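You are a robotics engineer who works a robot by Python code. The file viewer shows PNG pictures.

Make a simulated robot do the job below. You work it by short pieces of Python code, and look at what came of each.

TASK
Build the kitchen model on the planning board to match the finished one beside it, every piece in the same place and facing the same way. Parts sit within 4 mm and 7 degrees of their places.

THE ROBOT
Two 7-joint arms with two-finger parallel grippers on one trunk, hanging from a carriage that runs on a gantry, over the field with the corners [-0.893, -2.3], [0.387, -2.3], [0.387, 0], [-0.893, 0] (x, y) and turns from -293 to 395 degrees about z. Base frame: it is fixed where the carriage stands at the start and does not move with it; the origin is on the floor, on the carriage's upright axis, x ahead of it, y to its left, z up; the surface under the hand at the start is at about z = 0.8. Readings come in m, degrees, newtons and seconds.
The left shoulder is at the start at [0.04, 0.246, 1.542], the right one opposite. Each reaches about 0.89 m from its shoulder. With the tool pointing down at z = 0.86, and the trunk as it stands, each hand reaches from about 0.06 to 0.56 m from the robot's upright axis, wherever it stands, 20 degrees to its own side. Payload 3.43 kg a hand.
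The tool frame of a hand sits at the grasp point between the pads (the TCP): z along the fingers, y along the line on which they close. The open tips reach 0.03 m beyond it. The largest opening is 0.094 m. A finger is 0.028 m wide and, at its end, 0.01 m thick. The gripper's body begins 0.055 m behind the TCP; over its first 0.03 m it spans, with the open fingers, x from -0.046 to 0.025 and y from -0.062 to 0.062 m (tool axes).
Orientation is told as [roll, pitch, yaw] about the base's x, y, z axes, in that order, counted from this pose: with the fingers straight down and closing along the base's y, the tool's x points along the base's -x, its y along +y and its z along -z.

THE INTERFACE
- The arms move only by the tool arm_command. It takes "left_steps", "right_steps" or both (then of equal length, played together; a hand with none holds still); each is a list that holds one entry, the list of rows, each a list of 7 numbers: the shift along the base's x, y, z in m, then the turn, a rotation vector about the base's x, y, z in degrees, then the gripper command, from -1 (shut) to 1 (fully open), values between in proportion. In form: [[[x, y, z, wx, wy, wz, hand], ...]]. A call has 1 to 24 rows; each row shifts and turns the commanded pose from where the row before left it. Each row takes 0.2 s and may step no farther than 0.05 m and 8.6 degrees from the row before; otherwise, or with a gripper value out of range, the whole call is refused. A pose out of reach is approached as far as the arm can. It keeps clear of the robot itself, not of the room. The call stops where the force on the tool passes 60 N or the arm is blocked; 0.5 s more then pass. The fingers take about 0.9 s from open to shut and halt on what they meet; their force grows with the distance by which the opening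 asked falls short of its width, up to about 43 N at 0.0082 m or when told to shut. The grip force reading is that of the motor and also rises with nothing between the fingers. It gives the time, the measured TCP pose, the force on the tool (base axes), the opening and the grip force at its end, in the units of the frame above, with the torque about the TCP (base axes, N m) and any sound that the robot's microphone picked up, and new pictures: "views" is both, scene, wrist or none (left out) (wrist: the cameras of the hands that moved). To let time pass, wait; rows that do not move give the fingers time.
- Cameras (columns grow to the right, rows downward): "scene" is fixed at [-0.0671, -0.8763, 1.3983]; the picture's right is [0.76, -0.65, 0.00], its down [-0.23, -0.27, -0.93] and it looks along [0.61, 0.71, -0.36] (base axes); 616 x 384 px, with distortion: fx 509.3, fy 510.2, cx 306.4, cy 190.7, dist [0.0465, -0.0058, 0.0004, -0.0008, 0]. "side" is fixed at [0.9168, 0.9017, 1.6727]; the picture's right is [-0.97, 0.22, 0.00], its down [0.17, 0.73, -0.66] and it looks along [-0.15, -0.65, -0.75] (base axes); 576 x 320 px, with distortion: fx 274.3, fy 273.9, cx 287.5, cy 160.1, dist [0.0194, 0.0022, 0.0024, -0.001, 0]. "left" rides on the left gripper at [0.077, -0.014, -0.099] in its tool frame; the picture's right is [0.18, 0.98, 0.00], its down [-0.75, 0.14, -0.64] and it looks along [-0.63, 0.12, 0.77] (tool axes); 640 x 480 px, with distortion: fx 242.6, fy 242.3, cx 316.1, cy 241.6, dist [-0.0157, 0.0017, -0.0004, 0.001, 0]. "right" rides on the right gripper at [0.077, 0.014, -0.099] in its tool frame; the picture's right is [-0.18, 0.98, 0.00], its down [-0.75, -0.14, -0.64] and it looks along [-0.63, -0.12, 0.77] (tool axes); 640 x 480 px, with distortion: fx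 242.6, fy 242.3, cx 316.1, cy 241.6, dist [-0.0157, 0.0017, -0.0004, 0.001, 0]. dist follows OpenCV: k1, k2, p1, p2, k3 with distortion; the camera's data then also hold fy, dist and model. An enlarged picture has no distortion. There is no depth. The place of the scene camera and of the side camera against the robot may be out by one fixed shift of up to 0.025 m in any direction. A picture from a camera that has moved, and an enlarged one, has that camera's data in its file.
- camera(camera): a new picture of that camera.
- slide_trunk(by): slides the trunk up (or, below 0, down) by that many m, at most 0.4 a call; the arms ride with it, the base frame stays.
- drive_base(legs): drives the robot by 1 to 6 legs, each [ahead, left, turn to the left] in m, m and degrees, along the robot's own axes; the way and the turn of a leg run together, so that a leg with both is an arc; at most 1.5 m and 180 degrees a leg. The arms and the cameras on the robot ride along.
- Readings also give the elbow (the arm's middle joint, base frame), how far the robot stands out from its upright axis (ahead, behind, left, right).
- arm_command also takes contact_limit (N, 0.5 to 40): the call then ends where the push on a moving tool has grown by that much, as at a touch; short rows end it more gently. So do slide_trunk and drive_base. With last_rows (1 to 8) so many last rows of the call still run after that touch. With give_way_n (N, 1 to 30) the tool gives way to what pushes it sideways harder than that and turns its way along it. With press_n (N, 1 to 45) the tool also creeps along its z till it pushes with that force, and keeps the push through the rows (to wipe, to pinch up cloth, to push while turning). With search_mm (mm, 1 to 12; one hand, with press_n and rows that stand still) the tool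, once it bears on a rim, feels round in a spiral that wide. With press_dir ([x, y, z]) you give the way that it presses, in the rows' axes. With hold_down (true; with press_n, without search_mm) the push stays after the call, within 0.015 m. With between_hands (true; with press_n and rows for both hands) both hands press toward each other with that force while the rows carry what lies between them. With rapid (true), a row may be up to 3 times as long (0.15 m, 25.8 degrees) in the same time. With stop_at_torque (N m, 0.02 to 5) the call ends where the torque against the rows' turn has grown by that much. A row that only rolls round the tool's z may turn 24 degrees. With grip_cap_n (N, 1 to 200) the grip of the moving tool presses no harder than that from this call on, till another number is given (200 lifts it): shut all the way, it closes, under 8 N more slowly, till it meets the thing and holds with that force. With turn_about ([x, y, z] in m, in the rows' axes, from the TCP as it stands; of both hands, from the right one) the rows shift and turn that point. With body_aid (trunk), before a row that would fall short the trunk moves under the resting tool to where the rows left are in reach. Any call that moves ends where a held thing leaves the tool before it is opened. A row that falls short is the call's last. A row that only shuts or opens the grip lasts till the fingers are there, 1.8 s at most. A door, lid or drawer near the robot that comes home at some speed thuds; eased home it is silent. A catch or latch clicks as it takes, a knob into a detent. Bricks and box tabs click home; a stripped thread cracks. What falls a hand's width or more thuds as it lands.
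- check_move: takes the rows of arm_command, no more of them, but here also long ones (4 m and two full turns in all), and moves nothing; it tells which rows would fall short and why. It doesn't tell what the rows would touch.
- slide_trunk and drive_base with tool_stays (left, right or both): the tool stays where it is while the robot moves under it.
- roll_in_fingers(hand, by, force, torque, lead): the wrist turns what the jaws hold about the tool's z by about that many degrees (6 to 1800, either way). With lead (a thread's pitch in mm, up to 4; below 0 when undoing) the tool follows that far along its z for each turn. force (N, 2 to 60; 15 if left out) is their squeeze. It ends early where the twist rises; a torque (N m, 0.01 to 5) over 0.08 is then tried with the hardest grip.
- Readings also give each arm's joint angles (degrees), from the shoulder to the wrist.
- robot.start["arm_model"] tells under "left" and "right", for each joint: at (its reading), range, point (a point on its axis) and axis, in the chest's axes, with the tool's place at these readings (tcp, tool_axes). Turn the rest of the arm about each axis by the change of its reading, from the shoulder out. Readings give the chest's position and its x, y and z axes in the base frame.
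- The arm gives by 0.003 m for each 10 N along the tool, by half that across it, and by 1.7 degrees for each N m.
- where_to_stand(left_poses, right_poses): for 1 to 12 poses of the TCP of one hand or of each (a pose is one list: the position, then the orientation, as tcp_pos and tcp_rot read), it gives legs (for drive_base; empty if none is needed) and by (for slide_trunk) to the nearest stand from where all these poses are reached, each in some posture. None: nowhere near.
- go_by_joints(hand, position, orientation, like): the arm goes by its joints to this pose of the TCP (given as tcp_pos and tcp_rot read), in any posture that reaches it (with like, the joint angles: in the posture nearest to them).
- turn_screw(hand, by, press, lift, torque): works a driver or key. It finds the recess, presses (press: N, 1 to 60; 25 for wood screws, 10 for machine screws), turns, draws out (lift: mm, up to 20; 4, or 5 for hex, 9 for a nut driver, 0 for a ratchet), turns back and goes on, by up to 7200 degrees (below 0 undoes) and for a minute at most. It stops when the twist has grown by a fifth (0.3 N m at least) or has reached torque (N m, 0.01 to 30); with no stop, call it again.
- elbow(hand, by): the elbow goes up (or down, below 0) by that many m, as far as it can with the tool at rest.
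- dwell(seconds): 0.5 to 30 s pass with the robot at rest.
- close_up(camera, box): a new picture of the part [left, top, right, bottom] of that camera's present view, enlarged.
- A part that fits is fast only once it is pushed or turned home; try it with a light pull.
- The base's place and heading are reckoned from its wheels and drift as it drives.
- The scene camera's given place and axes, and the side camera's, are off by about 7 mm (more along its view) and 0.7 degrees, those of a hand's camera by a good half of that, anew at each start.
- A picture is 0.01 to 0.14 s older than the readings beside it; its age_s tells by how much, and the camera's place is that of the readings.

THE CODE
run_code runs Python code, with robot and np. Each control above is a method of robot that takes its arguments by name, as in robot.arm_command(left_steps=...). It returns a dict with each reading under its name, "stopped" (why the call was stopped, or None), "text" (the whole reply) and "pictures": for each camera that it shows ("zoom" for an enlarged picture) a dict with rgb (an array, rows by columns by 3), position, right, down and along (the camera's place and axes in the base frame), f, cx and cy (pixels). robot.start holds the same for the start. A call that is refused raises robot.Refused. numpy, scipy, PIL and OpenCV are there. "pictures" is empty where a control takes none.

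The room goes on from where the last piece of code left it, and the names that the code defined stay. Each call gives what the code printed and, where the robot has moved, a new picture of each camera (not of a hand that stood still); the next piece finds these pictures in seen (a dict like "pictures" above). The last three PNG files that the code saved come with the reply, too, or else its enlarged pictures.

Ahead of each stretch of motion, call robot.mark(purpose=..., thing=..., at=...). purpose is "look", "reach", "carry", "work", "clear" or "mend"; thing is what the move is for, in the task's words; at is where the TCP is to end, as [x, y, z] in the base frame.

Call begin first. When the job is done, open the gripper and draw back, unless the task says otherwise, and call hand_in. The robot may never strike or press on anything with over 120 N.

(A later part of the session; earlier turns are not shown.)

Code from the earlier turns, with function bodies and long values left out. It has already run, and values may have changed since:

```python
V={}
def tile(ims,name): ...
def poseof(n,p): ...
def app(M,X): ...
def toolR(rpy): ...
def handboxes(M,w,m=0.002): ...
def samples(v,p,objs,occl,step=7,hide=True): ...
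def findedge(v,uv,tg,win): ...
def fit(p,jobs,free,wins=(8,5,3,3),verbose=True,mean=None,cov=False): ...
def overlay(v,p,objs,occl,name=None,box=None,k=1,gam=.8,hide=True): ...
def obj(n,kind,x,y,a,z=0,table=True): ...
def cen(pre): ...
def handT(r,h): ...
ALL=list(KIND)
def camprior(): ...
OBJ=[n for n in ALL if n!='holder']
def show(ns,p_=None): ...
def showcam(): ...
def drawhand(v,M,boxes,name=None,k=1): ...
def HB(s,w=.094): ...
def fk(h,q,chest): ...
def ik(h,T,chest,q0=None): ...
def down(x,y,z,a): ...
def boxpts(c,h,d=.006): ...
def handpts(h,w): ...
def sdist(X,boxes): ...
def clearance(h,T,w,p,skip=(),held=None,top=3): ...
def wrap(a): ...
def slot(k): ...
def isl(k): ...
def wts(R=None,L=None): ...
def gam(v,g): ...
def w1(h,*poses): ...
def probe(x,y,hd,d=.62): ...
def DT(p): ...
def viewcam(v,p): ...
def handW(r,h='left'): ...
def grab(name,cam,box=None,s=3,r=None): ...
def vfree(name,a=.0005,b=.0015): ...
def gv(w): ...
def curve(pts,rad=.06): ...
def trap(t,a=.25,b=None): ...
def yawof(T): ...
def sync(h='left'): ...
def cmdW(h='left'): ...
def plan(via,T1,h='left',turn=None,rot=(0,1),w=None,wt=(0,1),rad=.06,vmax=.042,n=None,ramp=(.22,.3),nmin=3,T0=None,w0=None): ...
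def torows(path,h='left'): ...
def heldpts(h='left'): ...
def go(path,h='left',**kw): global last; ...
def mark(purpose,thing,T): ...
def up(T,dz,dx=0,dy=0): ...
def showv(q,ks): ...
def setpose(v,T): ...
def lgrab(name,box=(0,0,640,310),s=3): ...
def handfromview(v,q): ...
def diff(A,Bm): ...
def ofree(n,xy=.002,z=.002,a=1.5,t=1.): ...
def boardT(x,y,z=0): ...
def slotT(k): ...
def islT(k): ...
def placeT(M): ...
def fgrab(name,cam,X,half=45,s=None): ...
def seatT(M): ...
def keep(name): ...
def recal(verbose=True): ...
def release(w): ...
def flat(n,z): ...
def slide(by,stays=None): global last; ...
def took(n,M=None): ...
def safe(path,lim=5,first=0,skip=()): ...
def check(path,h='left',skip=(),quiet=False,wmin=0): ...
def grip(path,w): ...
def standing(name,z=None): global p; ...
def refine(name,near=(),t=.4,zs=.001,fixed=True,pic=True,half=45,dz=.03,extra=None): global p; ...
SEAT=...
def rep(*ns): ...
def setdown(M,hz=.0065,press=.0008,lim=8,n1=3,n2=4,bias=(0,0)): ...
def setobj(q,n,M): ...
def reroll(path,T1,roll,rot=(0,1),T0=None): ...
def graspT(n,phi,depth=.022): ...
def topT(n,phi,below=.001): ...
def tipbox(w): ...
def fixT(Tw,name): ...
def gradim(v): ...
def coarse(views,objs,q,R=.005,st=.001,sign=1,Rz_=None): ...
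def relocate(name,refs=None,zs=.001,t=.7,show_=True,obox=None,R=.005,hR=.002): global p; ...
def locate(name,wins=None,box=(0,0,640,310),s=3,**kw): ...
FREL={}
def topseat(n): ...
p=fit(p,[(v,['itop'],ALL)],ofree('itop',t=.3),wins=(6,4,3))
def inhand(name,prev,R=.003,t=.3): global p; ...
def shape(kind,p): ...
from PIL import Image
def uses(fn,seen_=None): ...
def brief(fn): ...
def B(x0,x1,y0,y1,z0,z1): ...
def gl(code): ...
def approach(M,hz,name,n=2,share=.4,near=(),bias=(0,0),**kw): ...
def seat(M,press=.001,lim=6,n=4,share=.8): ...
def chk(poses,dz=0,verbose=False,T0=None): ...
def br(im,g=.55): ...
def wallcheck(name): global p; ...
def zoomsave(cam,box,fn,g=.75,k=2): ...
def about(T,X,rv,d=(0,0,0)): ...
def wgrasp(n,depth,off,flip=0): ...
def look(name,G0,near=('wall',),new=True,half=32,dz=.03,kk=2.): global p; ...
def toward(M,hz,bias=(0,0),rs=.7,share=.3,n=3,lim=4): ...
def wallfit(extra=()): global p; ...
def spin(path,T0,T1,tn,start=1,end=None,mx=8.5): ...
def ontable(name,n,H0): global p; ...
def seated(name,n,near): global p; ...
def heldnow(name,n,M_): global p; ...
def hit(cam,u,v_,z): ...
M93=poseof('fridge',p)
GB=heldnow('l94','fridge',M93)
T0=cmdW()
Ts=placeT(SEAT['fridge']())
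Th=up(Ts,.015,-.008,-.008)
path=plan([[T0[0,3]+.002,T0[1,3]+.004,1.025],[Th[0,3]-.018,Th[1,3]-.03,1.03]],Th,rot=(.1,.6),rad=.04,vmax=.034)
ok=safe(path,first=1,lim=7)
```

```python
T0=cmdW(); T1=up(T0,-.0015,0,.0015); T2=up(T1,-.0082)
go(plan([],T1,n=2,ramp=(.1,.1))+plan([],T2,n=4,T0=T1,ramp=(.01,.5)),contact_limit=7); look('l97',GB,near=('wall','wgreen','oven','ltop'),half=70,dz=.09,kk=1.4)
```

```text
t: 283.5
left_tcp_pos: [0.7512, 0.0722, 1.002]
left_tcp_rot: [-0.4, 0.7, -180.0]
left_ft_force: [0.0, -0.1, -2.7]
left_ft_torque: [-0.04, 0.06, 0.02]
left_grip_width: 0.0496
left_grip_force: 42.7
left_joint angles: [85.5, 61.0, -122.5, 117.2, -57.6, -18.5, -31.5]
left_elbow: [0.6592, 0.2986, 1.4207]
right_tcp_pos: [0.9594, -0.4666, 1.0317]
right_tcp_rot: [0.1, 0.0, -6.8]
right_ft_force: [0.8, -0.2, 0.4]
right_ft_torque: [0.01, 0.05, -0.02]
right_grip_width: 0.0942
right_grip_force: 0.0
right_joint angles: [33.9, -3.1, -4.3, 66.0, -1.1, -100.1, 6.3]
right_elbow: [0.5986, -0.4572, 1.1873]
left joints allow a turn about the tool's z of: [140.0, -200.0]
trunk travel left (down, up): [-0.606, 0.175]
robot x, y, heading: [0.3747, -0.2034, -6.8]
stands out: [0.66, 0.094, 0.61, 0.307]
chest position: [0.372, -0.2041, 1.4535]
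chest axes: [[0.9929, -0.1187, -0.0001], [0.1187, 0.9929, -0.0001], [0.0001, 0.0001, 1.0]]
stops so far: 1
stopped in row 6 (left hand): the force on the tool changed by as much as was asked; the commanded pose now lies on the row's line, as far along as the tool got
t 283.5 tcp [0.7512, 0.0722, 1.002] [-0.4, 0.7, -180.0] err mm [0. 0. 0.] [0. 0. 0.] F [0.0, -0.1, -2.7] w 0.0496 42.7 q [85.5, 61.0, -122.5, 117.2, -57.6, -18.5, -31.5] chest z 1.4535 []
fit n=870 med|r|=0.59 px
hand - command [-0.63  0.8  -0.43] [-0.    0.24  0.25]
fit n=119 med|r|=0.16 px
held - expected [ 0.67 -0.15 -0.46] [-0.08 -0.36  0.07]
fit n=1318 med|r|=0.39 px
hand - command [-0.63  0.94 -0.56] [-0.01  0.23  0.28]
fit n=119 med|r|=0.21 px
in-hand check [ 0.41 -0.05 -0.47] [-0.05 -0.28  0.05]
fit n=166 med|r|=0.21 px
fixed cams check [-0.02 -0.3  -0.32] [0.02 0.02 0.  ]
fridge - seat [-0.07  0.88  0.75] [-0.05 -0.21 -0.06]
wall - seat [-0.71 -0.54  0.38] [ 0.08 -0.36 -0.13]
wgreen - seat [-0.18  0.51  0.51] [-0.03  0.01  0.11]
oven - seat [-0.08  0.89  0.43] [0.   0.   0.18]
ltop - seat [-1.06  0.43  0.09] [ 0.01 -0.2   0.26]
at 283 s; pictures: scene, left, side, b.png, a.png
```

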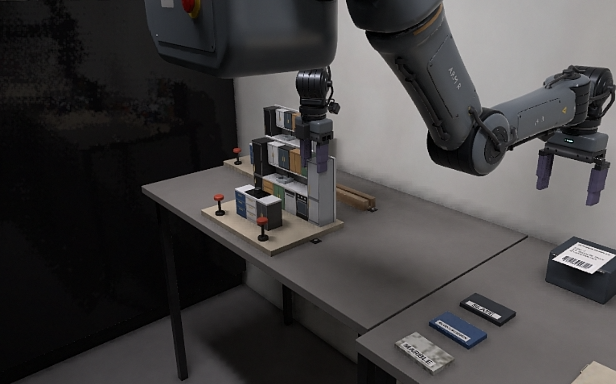

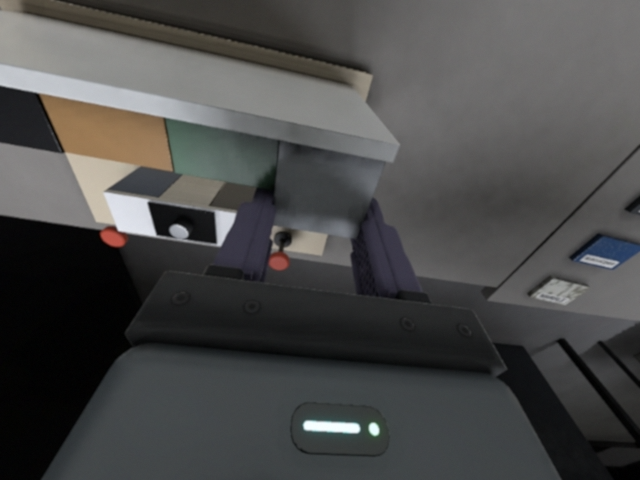

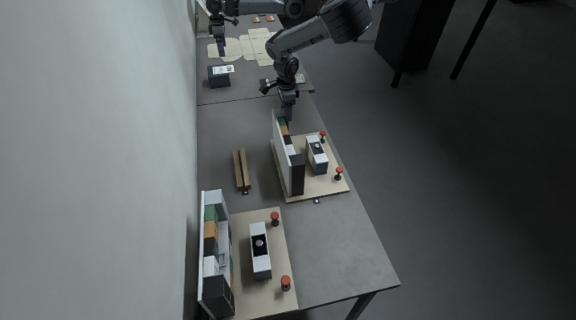

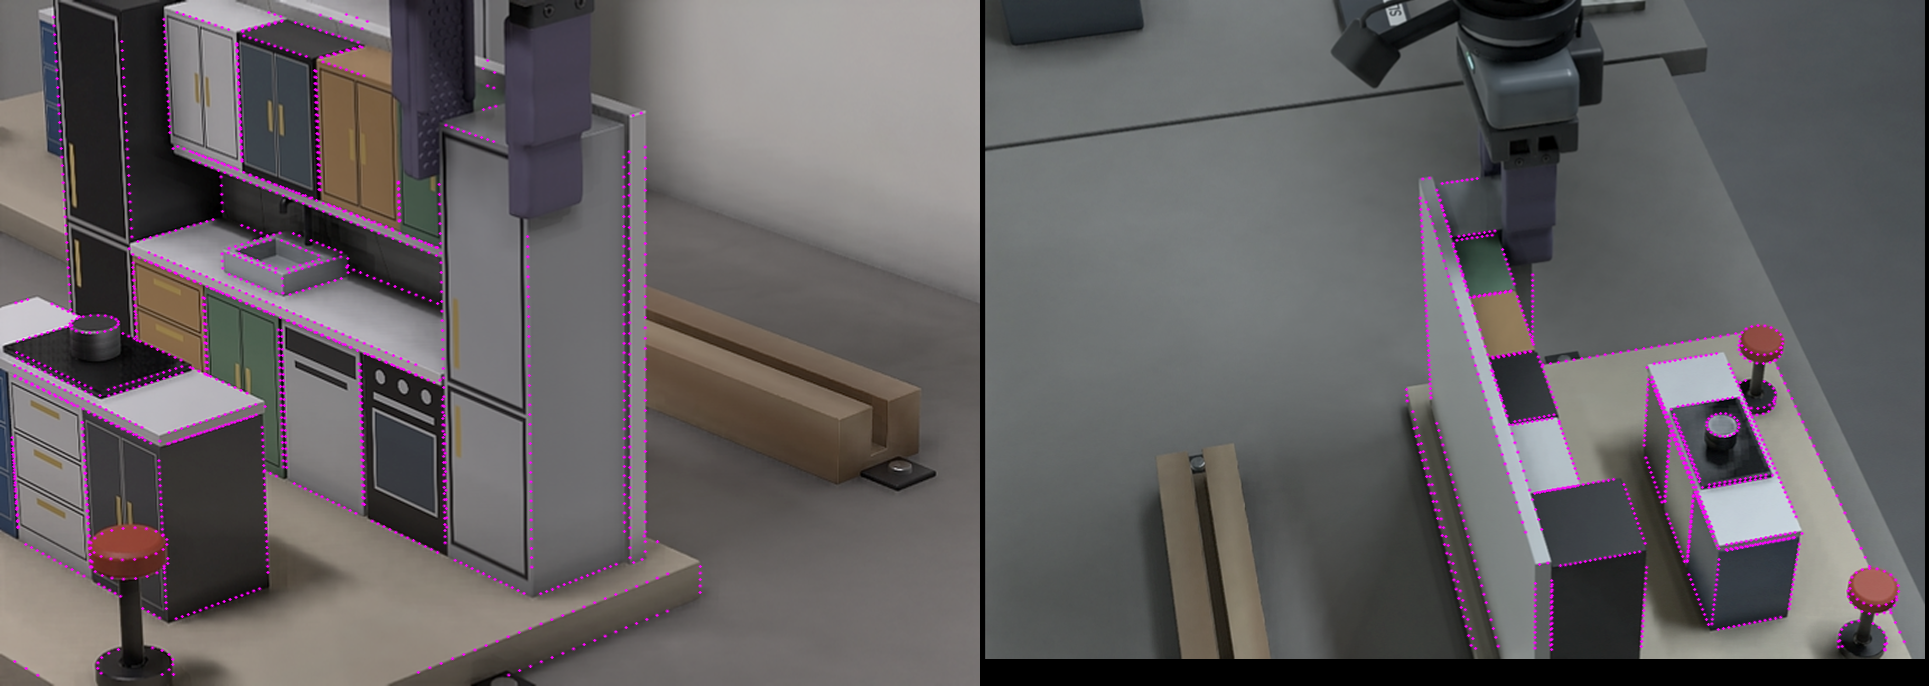

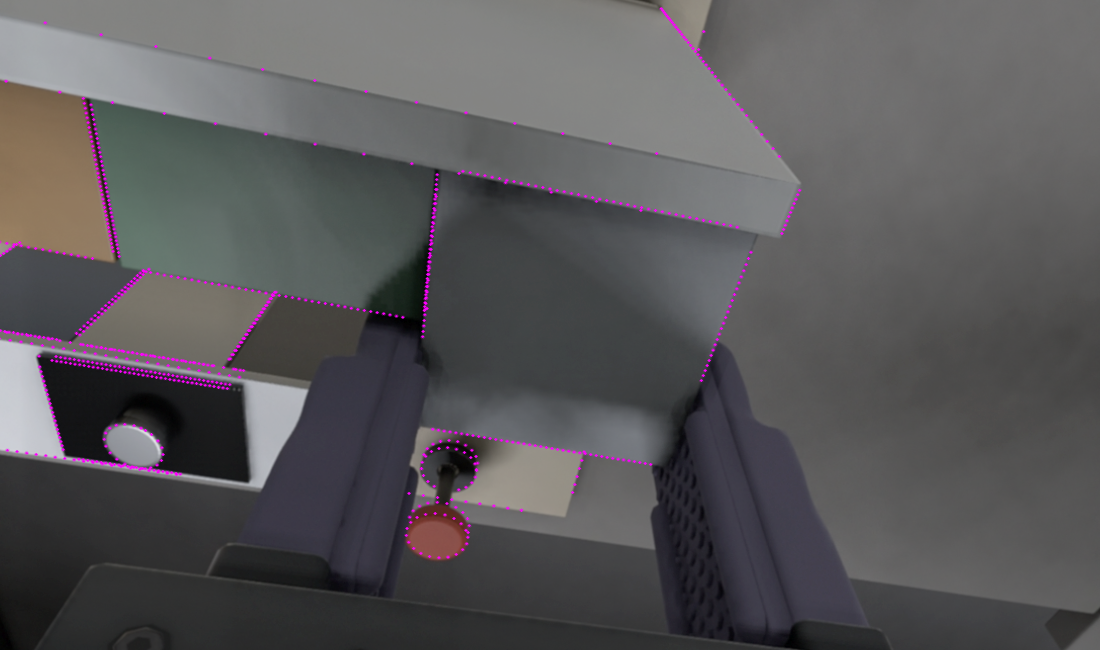

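```python
setobj(p,'fridge',up(poseof('fridge',p),-.0004))
rel=release(.060); T0=rel[-1][0]; Te=down(.72,-.13,1.10,-180)
path=plan([[T0[0,3]-.014,T0[1,3],1.065]],Te,T0=T0,w0=.06,w=.094,wt=(.4,.9),rad=.04,vmax=.034,ramp=(.25,.3))
if safe(rel+path,first=1,lim=3):
    mark('clear','fridge',Te); go(rel); go(path)
```

```text
12 rows: wgreen 2; wgreen 3; fridge 5; fridge 17; fridge 40; fridge 51; fridge 58; fridge 74; fridge 97; fridge 119; fridge 134; fridge 143;
every row is in reach
t 284.2 tcp [0.7517, 0.0726, 1.0019] [-0.4, 0.7, -179.9] err mm [ 0.5  0.4 -0.1] [-0.   0.   0.1] F [-0.3, -0.2, 0.6] w 0.0602 0.1 q [85.5, 61.0, -122.5, 117.1, -57.6, -18.5, -31.6] chest z 1.4536 []
t 286.9 tcp [0.7219, -0.1339, 1.1006] [0.2, -0.2, -179.8] err mm [ 0.6 -2.7  1.2] [-0.2   0.2  -0.07] F [-0.7, -0.2, 0.1] w 0.0939 0.1 q [94.5, 27.8, -112.6, 124.3, -70.5, -7.9, 11.3] chest z 1.4519 []
at 287 s; pictures: scene, left, side
```

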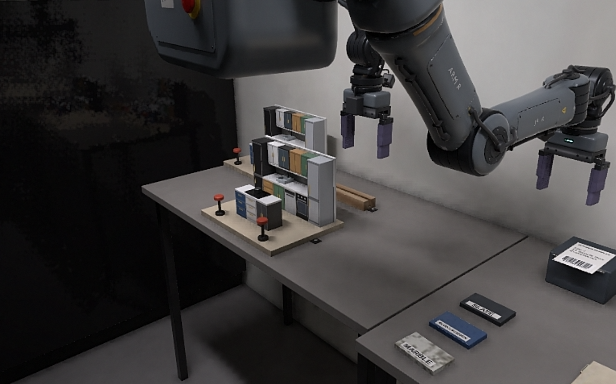

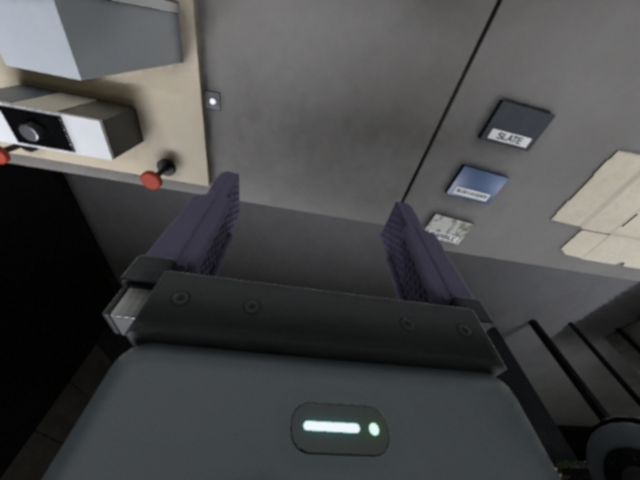

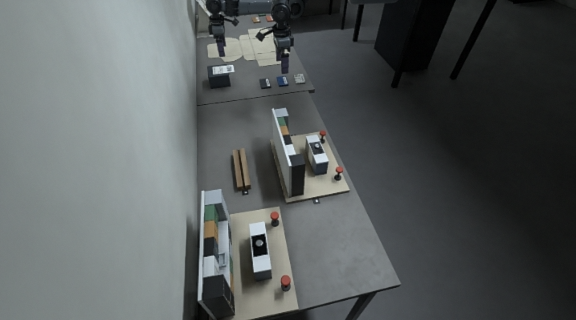

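```python
X=boardT(-.07,0,.08)[:3,3]; a_=fgrab('fs','scene',X,80); b_=fgrab('fd','side',X,52); locate('l98',show_=False)
f=vfree('l98',.002,.004); parts=[k for k in FREL]
for k in parts: f.update(ofree(k,xy=.0015,z=.001,a=1,t=.4))
p=fit(p,[(a_,OBJ,ALL),(b_,OBJ,ALL),(V['l98'],OBJ,ALL)],f,wins=(4,3,2))
Bi=np.linalg.inv(boardT(0,0,0))
for k in parts:
    Mf=FREL[k].copy(); Mf[2,3]-=.0005; dp,dr=diff(Bi@poseof(k,p),Mf); print('%-8s'%k,dp,dr,'|%.1f mm|'%np.linalg.norm(dp))
tile([overlay(a_,p,OBJ,ALL,k=1.3),overlay(b_,p,OBJ,ALL,k=1.4)],'a.png')
zoomsave('scene',[195,95,355,260],'b.png',g=.7,k=3); zoomsave('side',[185,100,360,320],'c.png',g=.7,k=4)
```

```text
fit n=833 med|r|=0.73 px
hand - command [-0.58 -0.97  0.17] [-0.06  0.06  0.16]
fit n=3344 med|r|=0.22 px
fridge   [0.41 0.42 0.11] [-0.01 -0.14  0.15] |0.6 mm|
oven     [0.09 0.85 0.16] [ 0.03 -0.06  1.05] |0.9 mm|
dish     [0.11 0.53 0.44] [0.   0.01 0.1 ] |0.7 mm|
green    [-0.69  1.55  0.28] [-0.02 -0.    0.47] |1.7 mm|
orange   [-0.8  -0.39  0.17] [-0.    0.02 -0.05] |0.9 mm|
btall    [ 0.57  0.2  -0.19] [-0.01  0.01 -0.58] |0.6 mm|
dgrey    [ 0.53  0.22 -0.67] [-0.06  0.19 -0.93] |0.9 mm|
white    [-0.18 -0.82 -0.65] [ 0.02 -0.02 -0.01] |1.1 mm|
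blue     [-0.37 -1.03  0.08] [-0.03  0.13  0.09] |1.1 mm|
ltop     [-0.49  0.15 -0.02] [ 0.06 -0.21  0.41] |0.5 mm|
itop     [-0.2  -0.88  0.06] [0.05 0.03 0.12] |0.9 mm|
hob      [ 0.69 -1.09 -0.31] [   0.02    0.07 -179.94] |1.3 mm|
sink     [-1.05  0.52  0.01] [ 0.01 -0.2   0.43] |1.2 mm|
wall     [-0.88 -0.65  0.15] [ 0.01 -0.29 -0.08] |1.1 mm|
wwhite   [ 0.28 -0.34 -0.14] [-0.02 -0.23  0.04] |0.5 mm|
wblack   [-0.86 -2.32  0.07] [ 0.09 -0.34  1.69] |2.5 mm|
worange  [-0.04 -0.94 -0.18] [-0.03 -0.42  0.38] |1.0 mm|
wgreen   [-0.52 -1.37 -0.17] [ 0.01 -0.43 -0.38] |1.5 mm|
stA      [0.76 0.19 0.07] [ 0.05 -0.03  0.05] |0.8 mm|
stB      [-0.43  0.27  0.18] [ 0.02 -0.1  -0.  ] |0.5 mm|
at 287 s; pictures: a.png, b.png
```

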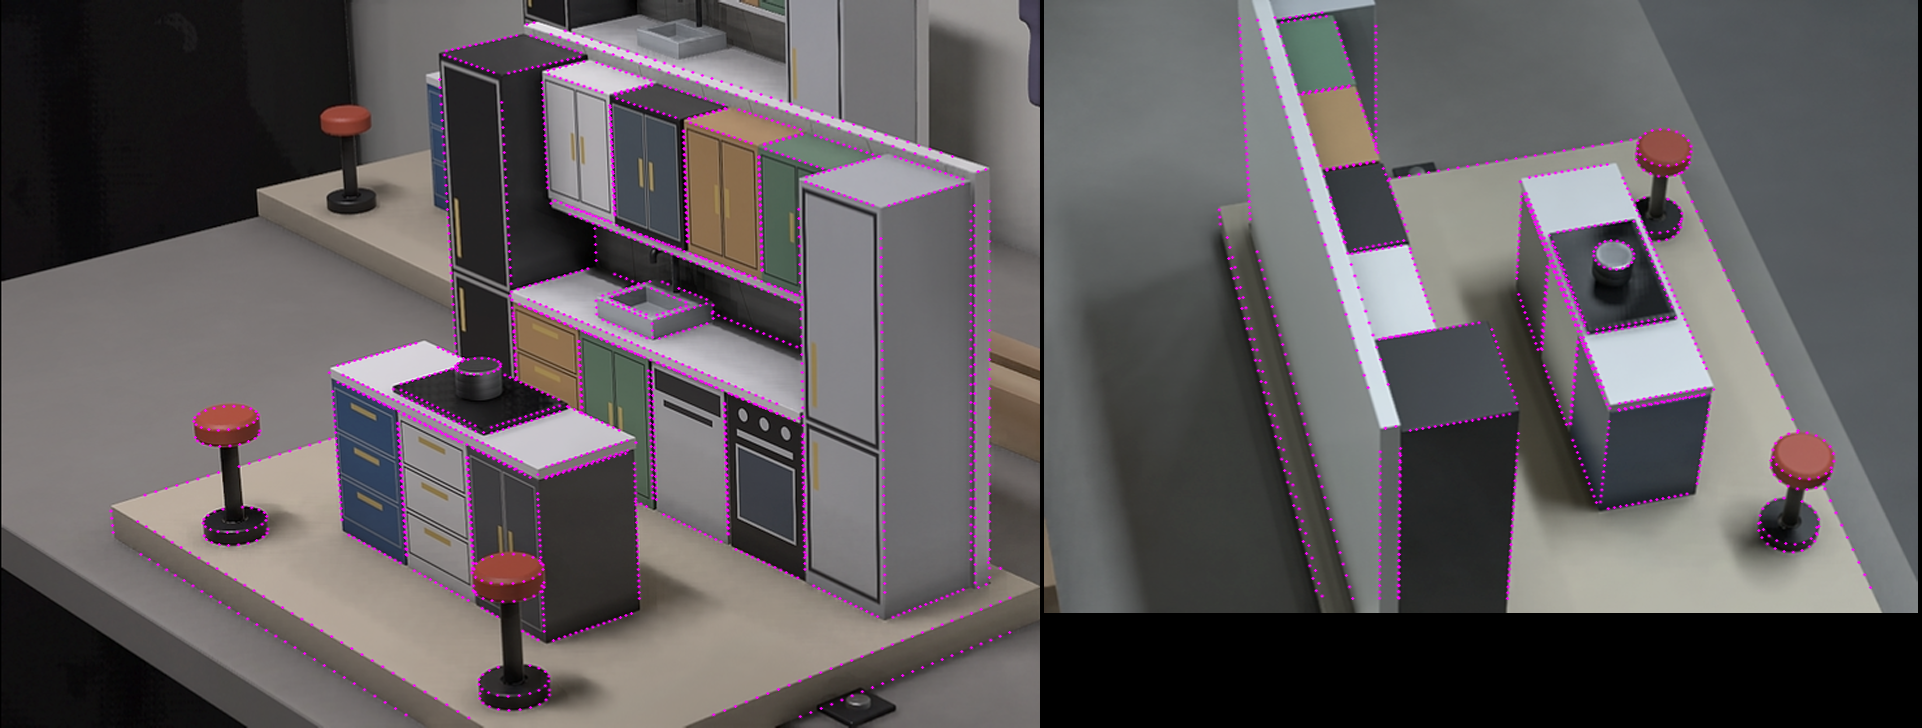

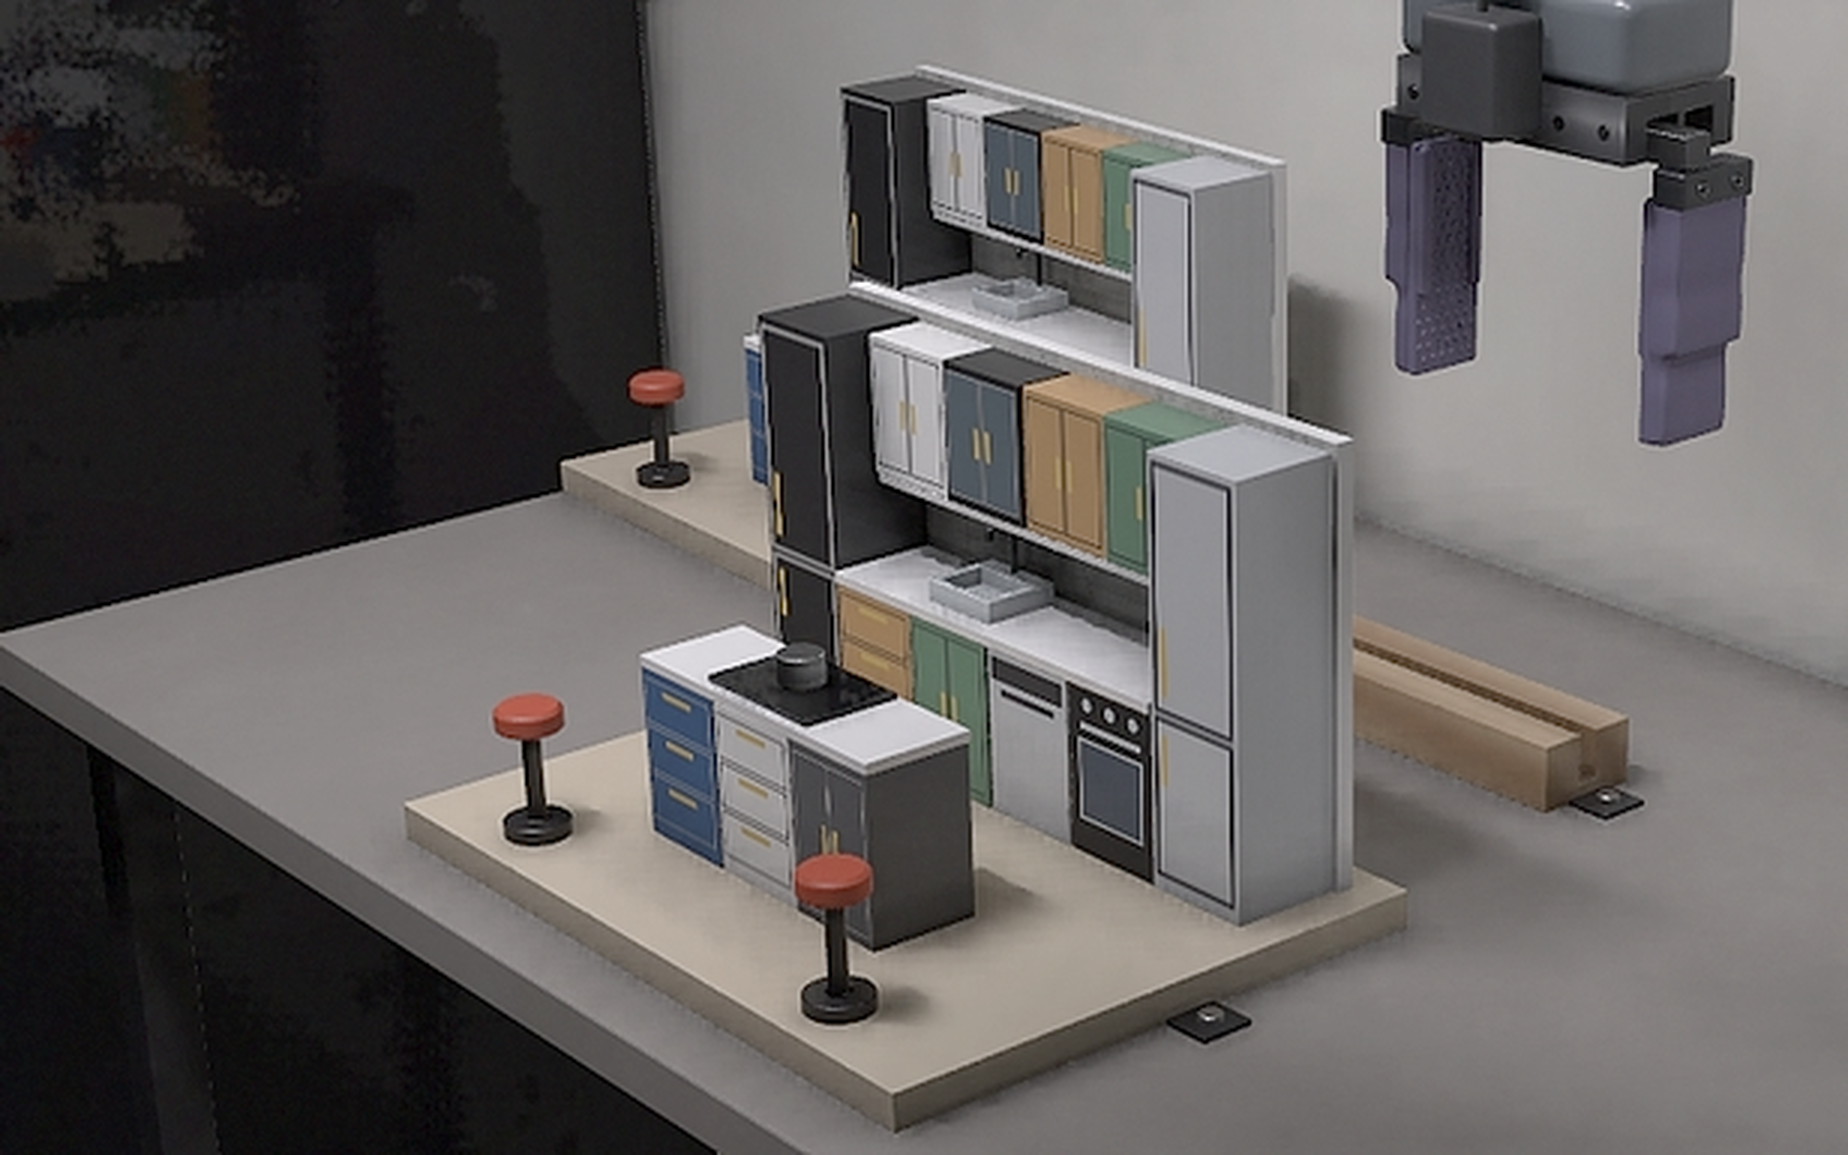

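```python
def zz(cam,box,g):
    ims=[robot.close_up(camera=cam,box=box)['pictures']['zoom']['rgb'].astype(float) for _ in range(3)]
    return br(np.mean(ims,0).clip(0,255),g)
z1=zz('side',[298,143,334,163],.45); z2=zz('side',[233,229,287,259],.45)
Image.fromarray(np.vstack([z1,z2])).resize((z1.shape[1]*2,z1.shape[0]*4),Image.LANCZOS).save('a.png')
z3=zz('left',[0,95,106,175],.45); Image.fromarray(z3).resize((1280,960),Image.LANCZOS).save('b.png')
print([ (k,type(V['l69'][k]).__name__,getattr(V['l69'][k],'shape',None)) for k in V['l69']])
```

```text
[('position', 'ndarray', (3,)), ('right', 'ndarray', (3,)), ('down', 'ndarray', (3,)), ('along', 'ndarray', (3,)), ('f', 'float', None), ('cx', 'float', None), ('cy', 'float', None), ('rgb', 'ndarray', (930, 1920, 3)), ('cam', 'str', None), ('id', 'str', None), ('hands', 'list', None), ('drift', 'bool', None), ('T', 'ndarray', (4, 4)), ('w', 'float', None), ('given', 'ndarray', (4, 4)), ('Tc', 'ndarray', (4, 4)), ('gx', 'ndarray', (930, 1920, 3)), ('gy', 'ndarray', (930, 1920, 3)), ('fl', 'ndarray', (930, 1920, 3)), ('H', 'ndarray', (4, 4))]
at 287 s; pictures: a.png, b.png
```

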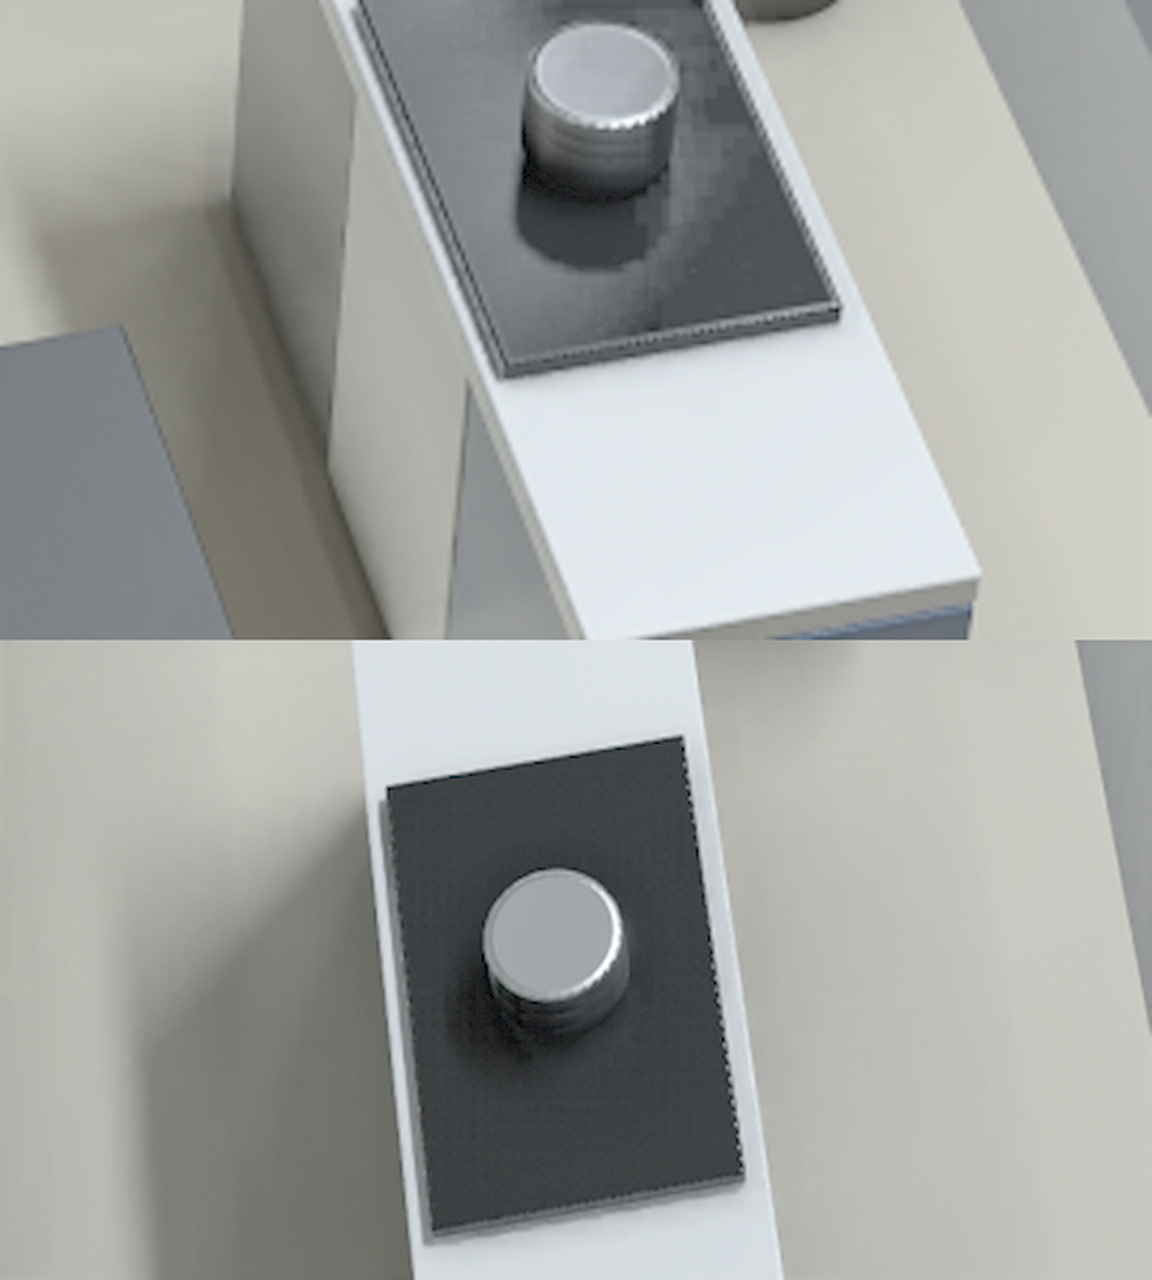

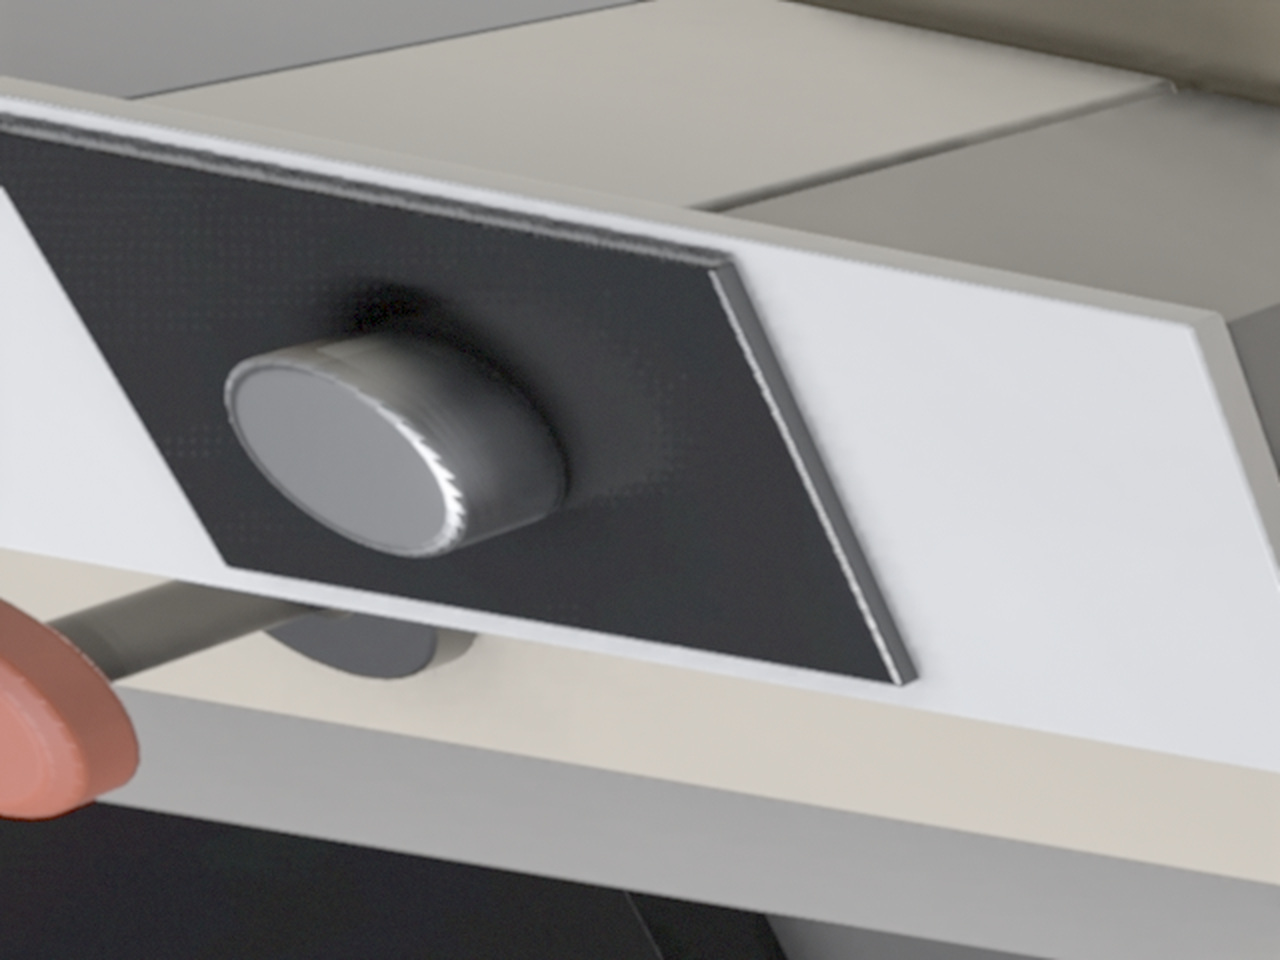

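```python
from PIL import Image
for c in ("scene","side"):
    r = robot.camera(camera=c)
    im = Image.fromarray(np.asarray(r["pictures"][c]["rgb"]).astype(np.uint8))
    im = im.resize((im.width*2, im.height*2), Image.LANCZOS)
    im.save(f"final_{c}.png")
print(r["text"][:1200])
```

```text
taken
at 287 s; pictures: final_scene.png, final_side.png
```

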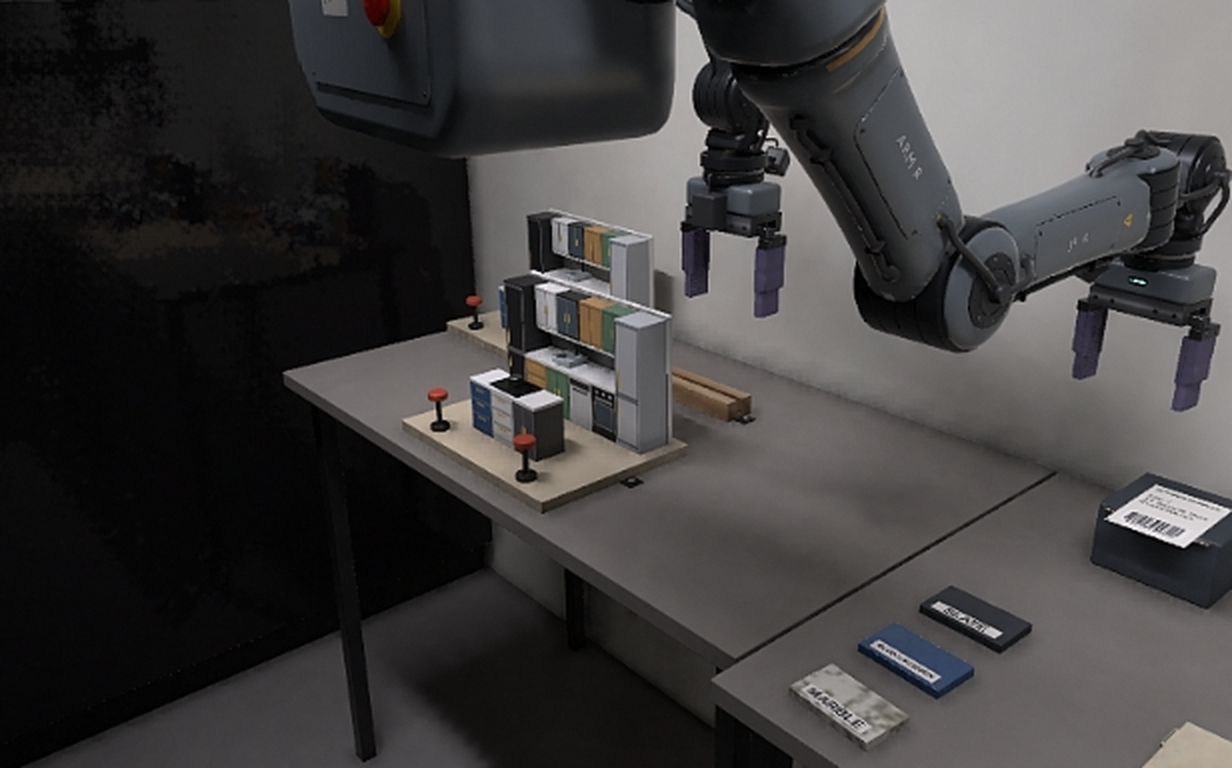

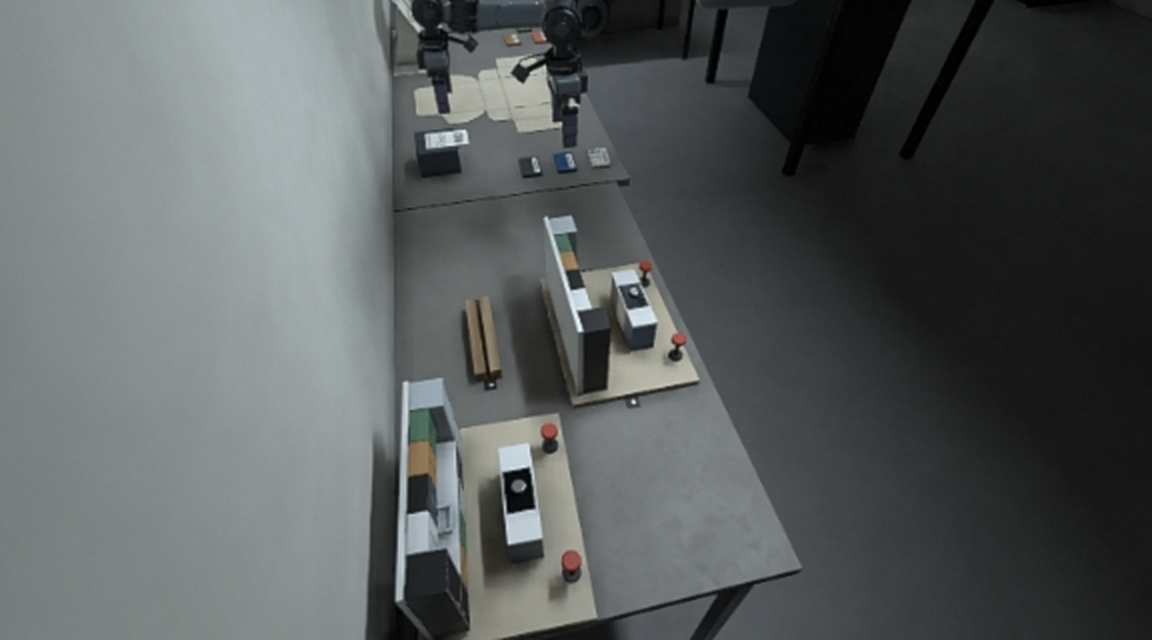

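Request:
hand_in()

```text
Handed in.
```

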